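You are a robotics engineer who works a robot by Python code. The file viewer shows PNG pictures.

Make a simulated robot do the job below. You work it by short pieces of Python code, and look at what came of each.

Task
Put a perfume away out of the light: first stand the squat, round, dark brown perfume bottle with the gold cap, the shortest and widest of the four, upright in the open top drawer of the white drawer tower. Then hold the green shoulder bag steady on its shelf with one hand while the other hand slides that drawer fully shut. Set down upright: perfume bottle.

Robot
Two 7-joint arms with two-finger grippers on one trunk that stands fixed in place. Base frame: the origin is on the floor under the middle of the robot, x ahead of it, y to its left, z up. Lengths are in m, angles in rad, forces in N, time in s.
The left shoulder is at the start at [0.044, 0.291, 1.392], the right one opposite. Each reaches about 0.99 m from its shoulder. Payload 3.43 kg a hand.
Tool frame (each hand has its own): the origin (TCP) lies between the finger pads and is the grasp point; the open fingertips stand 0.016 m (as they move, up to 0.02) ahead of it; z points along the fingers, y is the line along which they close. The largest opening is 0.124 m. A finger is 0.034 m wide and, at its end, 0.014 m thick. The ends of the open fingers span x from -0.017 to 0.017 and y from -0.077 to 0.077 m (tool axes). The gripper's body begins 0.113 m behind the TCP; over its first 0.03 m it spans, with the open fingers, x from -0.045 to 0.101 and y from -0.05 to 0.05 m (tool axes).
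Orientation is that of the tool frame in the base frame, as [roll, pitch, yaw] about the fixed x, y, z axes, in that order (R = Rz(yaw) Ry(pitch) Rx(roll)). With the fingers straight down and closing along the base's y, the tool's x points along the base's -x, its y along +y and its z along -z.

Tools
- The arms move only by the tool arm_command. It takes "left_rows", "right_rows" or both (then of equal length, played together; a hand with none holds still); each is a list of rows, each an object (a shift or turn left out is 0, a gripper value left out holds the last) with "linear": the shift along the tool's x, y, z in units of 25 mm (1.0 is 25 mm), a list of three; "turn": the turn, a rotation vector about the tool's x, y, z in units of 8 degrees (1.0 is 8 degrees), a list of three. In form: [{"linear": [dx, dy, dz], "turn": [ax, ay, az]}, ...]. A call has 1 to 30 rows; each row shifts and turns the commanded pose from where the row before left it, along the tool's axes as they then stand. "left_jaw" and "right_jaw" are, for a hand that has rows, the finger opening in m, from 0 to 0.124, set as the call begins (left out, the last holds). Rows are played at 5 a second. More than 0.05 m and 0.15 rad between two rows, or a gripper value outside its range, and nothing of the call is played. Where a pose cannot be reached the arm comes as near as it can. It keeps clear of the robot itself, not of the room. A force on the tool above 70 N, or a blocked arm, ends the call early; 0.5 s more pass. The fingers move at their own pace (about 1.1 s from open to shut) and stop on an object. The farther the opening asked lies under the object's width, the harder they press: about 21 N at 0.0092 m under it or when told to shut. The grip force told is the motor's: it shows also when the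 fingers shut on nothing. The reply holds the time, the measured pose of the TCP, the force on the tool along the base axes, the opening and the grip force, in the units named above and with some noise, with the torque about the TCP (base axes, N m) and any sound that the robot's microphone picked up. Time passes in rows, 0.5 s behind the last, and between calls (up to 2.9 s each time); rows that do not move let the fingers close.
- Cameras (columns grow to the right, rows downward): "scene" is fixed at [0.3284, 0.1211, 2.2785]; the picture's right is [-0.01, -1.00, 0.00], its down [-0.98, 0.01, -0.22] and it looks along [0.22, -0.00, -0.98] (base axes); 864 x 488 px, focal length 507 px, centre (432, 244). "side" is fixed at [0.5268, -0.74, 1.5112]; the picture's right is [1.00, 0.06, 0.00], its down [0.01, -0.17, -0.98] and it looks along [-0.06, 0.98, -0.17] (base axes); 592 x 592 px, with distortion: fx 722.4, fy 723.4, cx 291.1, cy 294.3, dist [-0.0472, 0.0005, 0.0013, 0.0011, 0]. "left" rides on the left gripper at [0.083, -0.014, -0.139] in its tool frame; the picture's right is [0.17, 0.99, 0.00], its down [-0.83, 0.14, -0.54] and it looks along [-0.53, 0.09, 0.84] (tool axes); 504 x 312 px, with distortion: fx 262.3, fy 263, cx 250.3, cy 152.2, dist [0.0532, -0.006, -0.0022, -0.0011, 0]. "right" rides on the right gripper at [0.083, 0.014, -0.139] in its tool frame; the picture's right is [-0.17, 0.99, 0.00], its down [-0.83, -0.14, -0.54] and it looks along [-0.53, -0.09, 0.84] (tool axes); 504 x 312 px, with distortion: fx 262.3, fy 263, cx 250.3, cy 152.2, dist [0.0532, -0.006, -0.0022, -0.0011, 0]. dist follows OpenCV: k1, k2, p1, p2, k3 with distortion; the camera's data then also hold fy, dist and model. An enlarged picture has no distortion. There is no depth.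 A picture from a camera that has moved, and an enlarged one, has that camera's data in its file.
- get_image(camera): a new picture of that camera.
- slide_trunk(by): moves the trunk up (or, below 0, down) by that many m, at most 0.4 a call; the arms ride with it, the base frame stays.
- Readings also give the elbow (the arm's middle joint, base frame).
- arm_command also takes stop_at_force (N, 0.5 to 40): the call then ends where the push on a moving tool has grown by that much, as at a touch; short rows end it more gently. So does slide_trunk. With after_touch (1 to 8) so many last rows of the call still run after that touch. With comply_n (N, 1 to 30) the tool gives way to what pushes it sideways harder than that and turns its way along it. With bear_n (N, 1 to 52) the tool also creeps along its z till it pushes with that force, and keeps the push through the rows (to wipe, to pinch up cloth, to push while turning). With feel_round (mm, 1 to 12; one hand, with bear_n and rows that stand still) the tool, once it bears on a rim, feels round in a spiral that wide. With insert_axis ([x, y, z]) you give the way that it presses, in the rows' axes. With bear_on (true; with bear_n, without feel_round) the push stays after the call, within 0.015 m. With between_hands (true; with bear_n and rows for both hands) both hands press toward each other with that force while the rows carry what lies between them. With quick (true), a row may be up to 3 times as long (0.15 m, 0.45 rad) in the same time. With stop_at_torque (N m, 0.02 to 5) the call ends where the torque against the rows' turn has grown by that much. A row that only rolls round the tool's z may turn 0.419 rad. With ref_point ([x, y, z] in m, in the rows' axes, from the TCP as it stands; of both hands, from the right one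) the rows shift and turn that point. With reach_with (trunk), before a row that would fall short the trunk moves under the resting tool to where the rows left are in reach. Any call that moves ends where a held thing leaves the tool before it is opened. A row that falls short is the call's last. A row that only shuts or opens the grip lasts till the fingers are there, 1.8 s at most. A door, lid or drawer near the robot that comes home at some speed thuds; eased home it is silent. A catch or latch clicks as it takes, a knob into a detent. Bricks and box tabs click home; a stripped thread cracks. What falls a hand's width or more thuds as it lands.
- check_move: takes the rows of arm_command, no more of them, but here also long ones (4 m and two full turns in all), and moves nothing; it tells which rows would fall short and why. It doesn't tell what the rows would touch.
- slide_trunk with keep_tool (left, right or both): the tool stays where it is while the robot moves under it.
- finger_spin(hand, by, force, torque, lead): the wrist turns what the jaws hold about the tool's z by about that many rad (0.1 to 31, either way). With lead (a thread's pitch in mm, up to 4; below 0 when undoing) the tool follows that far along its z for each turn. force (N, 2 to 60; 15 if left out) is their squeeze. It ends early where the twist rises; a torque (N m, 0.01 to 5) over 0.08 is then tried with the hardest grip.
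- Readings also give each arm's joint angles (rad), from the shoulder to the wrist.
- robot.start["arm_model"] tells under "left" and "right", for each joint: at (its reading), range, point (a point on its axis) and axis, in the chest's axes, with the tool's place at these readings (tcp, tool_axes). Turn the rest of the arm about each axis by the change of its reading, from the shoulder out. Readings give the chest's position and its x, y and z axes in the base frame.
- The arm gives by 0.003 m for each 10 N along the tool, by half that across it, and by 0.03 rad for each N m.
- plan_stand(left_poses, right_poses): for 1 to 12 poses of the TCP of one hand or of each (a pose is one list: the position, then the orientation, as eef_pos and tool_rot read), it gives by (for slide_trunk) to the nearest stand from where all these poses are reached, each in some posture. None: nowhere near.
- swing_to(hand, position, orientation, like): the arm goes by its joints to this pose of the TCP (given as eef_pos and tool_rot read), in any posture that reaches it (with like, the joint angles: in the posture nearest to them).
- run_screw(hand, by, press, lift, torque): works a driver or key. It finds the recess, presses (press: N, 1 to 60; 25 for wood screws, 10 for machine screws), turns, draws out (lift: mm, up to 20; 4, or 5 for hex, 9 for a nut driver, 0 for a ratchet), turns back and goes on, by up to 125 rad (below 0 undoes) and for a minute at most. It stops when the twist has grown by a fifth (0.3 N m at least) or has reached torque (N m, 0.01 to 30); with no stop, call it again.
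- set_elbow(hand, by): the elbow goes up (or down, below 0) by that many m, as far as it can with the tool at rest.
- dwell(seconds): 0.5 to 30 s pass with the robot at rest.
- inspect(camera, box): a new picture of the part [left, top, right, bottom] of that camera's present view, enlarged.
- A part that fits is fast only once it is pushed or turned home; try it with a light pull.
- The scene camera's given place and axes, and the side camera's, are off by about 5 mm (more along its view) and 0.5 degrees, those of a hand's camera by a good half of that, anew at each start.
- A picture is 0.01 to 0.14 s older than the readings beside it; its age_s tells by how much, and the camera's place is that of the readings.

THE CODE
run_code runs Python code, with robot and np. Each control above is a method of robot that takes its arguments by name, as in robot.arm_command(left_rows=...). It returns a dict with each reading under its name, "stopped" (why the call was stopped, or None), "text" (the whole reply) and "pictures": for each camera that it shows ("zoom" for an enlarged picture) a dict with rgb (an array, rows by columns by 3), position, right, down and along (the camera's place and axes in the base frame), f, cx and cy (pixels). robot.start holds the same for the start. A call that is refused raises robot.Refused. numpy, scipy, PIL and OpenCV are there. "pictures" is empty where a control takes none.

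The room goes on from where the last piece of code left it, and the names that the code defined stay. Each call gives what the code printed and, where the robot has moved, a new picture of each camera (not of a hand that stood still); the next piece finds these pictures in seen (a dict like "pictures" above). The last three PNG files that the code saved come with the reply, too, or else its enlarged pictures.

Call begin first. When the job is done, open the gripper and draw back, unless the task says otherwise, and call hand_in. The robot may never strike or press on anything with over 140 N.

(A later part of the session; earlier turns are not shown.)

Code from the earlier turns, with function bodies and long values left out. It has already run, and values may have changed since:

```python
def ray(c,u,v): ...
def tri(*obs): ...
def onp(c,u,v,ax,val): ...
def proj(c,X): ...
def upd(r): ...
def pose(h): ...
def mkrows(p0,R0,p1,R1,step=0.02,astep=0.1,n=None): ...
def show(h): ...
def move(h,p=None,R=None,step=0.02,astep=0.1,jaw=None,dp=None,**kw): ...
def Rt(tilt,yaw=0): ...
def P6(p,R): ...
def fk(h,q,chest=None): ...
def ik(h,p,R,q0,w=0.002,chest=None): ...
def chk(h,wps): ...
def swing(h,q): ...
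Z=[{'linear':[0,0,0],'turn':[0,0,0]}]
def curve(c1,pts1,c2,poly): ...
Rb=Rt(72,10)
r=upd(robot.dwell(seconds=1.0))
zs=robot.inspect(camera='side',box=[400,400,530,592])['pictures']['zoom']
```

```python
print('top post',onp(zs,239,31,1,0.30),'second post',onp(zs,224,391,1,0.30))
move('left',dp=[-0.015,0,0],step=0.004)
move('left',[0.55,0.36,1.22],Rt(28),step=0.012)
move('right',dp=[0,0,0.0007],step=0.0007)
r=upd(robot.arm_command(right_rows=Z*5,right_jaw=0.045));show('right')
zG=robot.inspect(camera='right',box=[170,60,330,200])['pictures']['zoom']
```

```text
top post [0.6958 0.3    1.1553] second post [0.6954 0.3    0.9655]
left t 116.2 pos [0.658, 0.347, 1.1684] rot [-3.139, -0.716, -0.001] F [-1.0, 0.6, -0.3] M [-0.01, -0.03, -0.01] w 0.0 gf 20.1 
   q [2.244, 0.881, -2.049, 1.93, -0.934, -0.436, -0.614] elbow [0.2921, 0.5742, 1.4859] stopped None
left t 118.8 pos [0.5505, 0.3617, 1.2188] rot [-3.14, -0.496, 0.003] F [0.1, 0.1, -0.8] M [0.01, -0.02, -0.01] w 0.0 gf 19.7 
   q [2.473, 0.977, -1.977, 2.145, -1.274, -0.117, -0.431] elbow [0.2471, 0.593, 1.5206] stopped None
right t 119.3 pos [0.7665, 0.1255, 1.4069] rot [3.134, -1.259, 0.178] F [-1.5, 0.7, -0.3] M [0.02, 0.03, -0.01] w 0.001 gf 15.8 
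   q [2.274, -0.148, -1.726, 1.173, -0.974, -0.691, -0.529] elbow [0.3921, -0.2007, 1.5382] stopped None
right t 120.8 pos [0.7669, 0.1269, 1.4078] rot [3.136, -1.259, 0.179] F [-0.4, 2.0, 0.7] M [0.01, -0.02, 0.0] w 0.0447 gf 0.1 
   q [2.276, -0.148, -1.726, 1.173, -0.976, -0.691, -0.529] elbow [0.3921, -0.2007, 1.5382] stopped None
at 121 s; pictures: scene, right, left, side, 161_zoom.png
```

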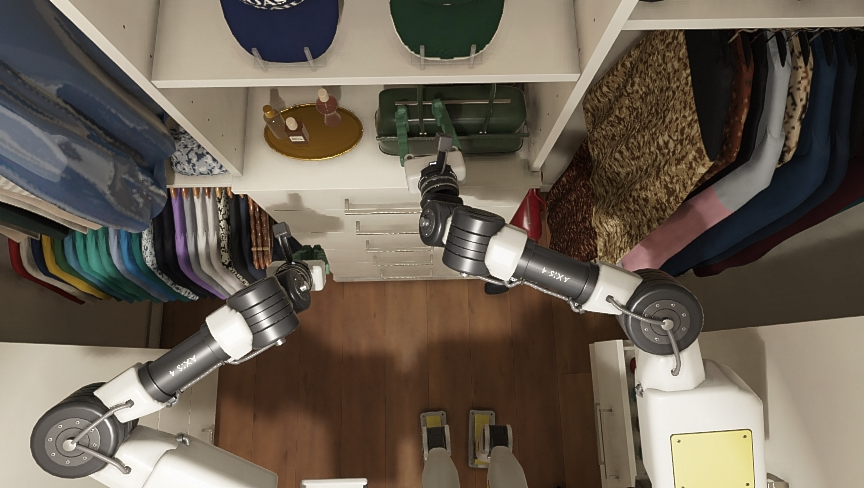

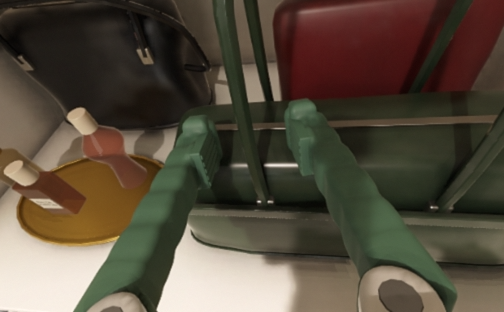

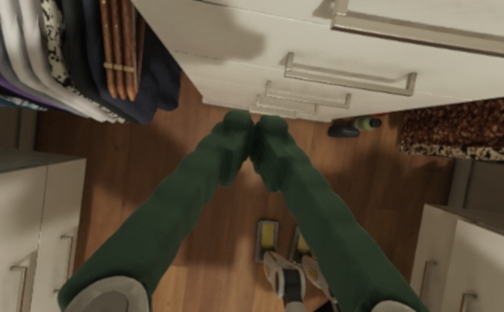

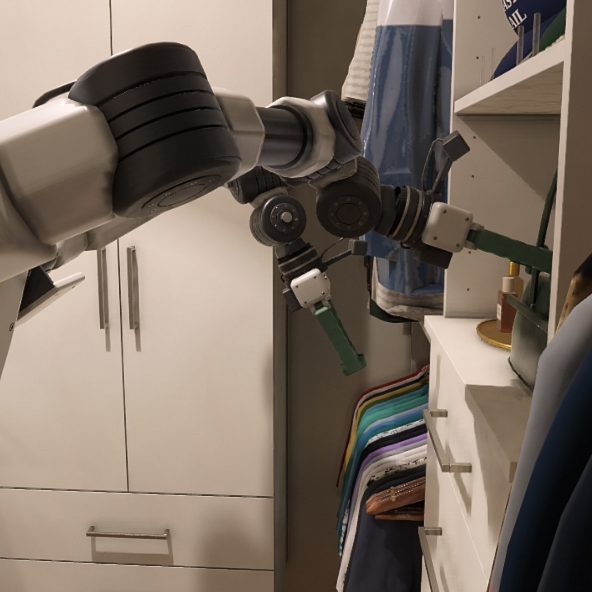

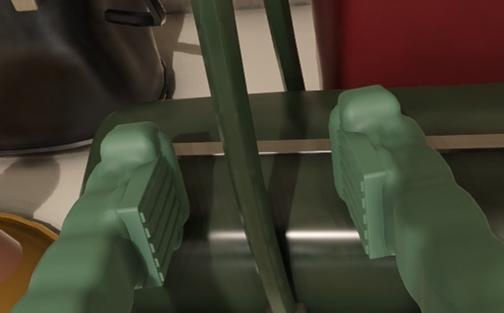

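```python
move('right',[0.70,0.113,1.432],Rb,step=0.008)
move('right',[0.56,0.02,1.43],Rt(50,8),jaw=0.12)
move('left',[0.50,0.37,1.26],Rt(20),jaw=0.12)
r=upd(robot.dwell(seconds=1.5))
zs=robot.inspect(camera='side',box=[400,400,530,592])['pictures']['zoom']
print('top post',onp(zs,239,31,1,0.30),'second post',onp(zs,224,391,1,0.30))
zf=robot.inspect(camera='scene',box=[225,60,565,320])['pictures']['zoom']
zbag2=robot.inspect(camera='scene',box=[365,70,545,175])['pictures']['zoom']
```

```text
right t 123.3 pos [0.7008, 0.113, 1.433] rot [3.136, -1.261, 0.178] F [0.5, 0.0, -0.3] M [0.0, 0.02, 0.04] w 0.0447 gf 0.1 
   q [2.33, -0.098, -1.616, 1.403, -1.232, -0.754, -0.309] elbow [0.3822, -0.2221, 1.5648] stopped None
right t 125.5 pos [0.5591, 0.0199, 1.4308] rot [-3.131, -0.874, 0.131] F [-0.2, 0.6, -0.3] M [-0.01, -0.01, -0.02] w 0.1201 gf 0.1 
   q [2.73, 0.077, -1.705, 1.831, -1.333, -0.066, 0.093] elbow [0.3019, -0.2896, 1.6798] stopped None
left t 126.8 pos [0.5001, 0.3692, 1.2597] rot [-3.139, -0.349, -0.002] F [0.2, 0.0, -0.8] M [0.01, 0.03, 0.02] w 0.1206 gf 0.0 
   q [2.669, 0.972, -2.012, 2.159, -1.381, 0.168, -0.422] elbow [0.2248, 0.594, 1.5543] stopped None
top post [0.6958 0.3    1.1553] second post [0.6954 0.3    0.9655]
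at 128 s; pictures: scene, right, left, side, 167_zoom.png, 168_zoom.png, 169_zoom.png
```

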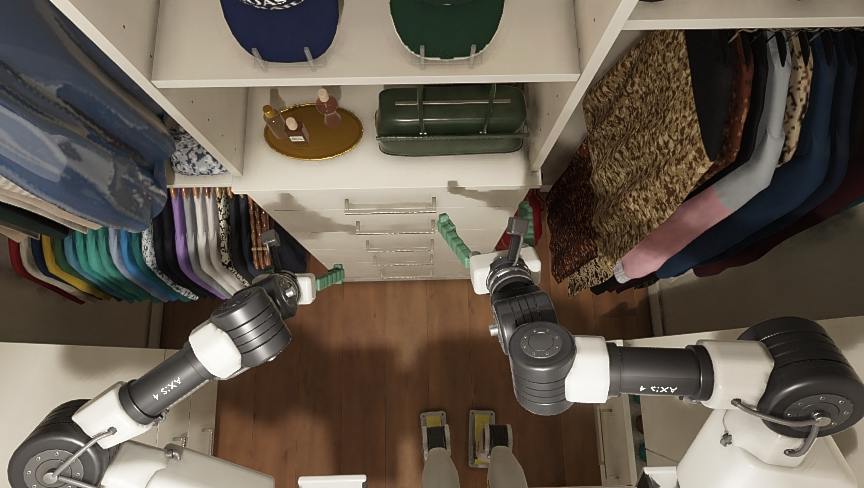

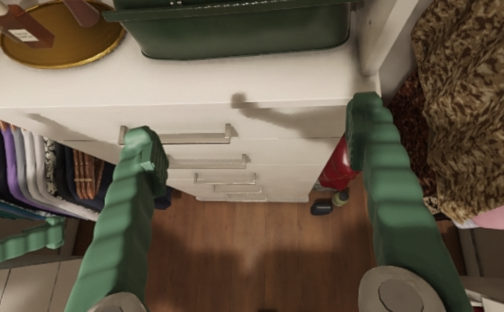

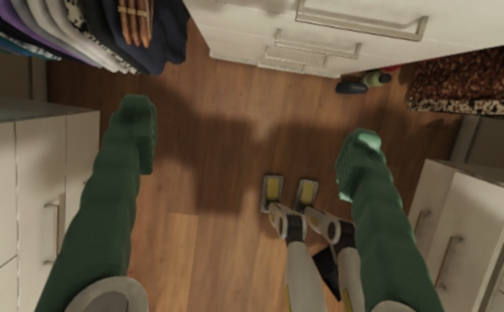

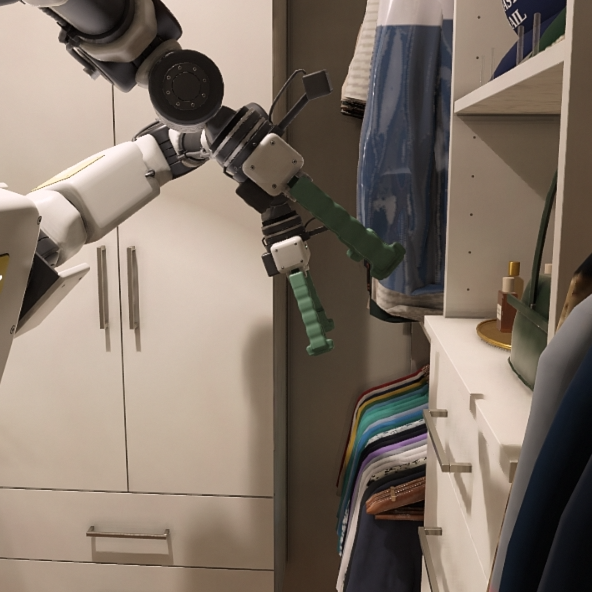

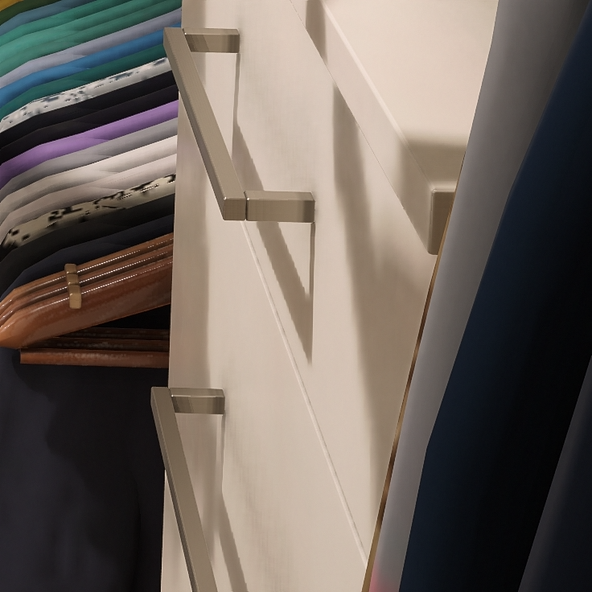

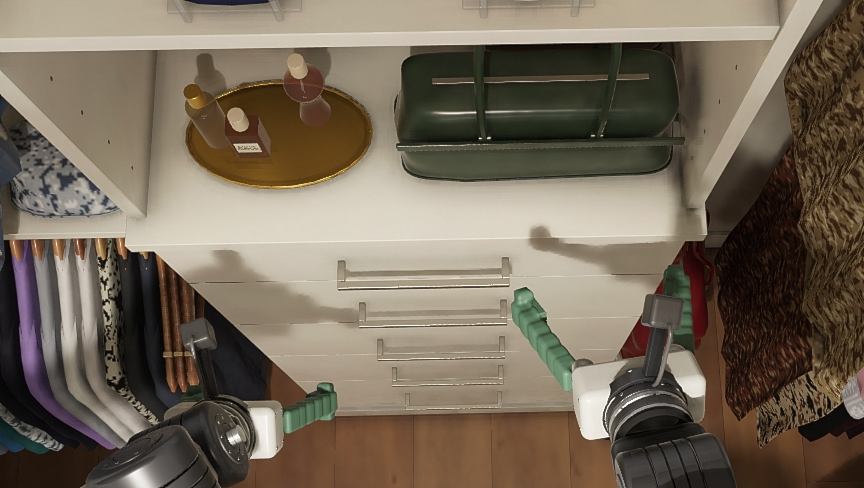

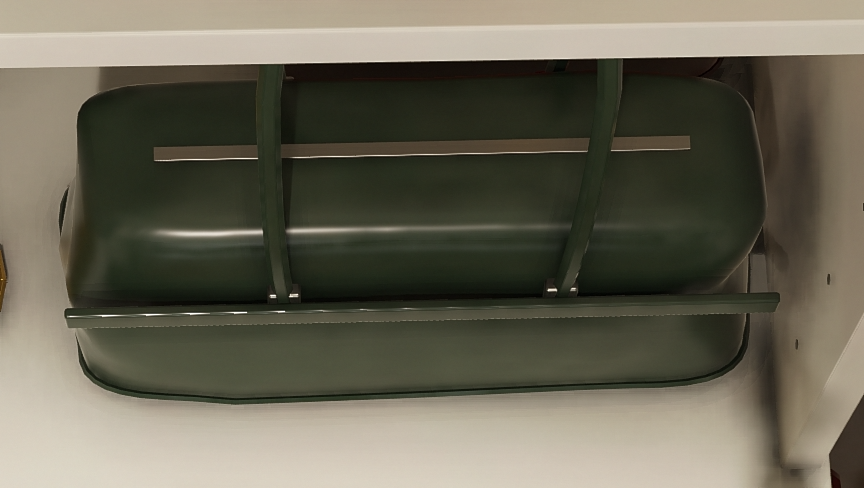

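Request:
hand_in()

```text
Handed in.
```

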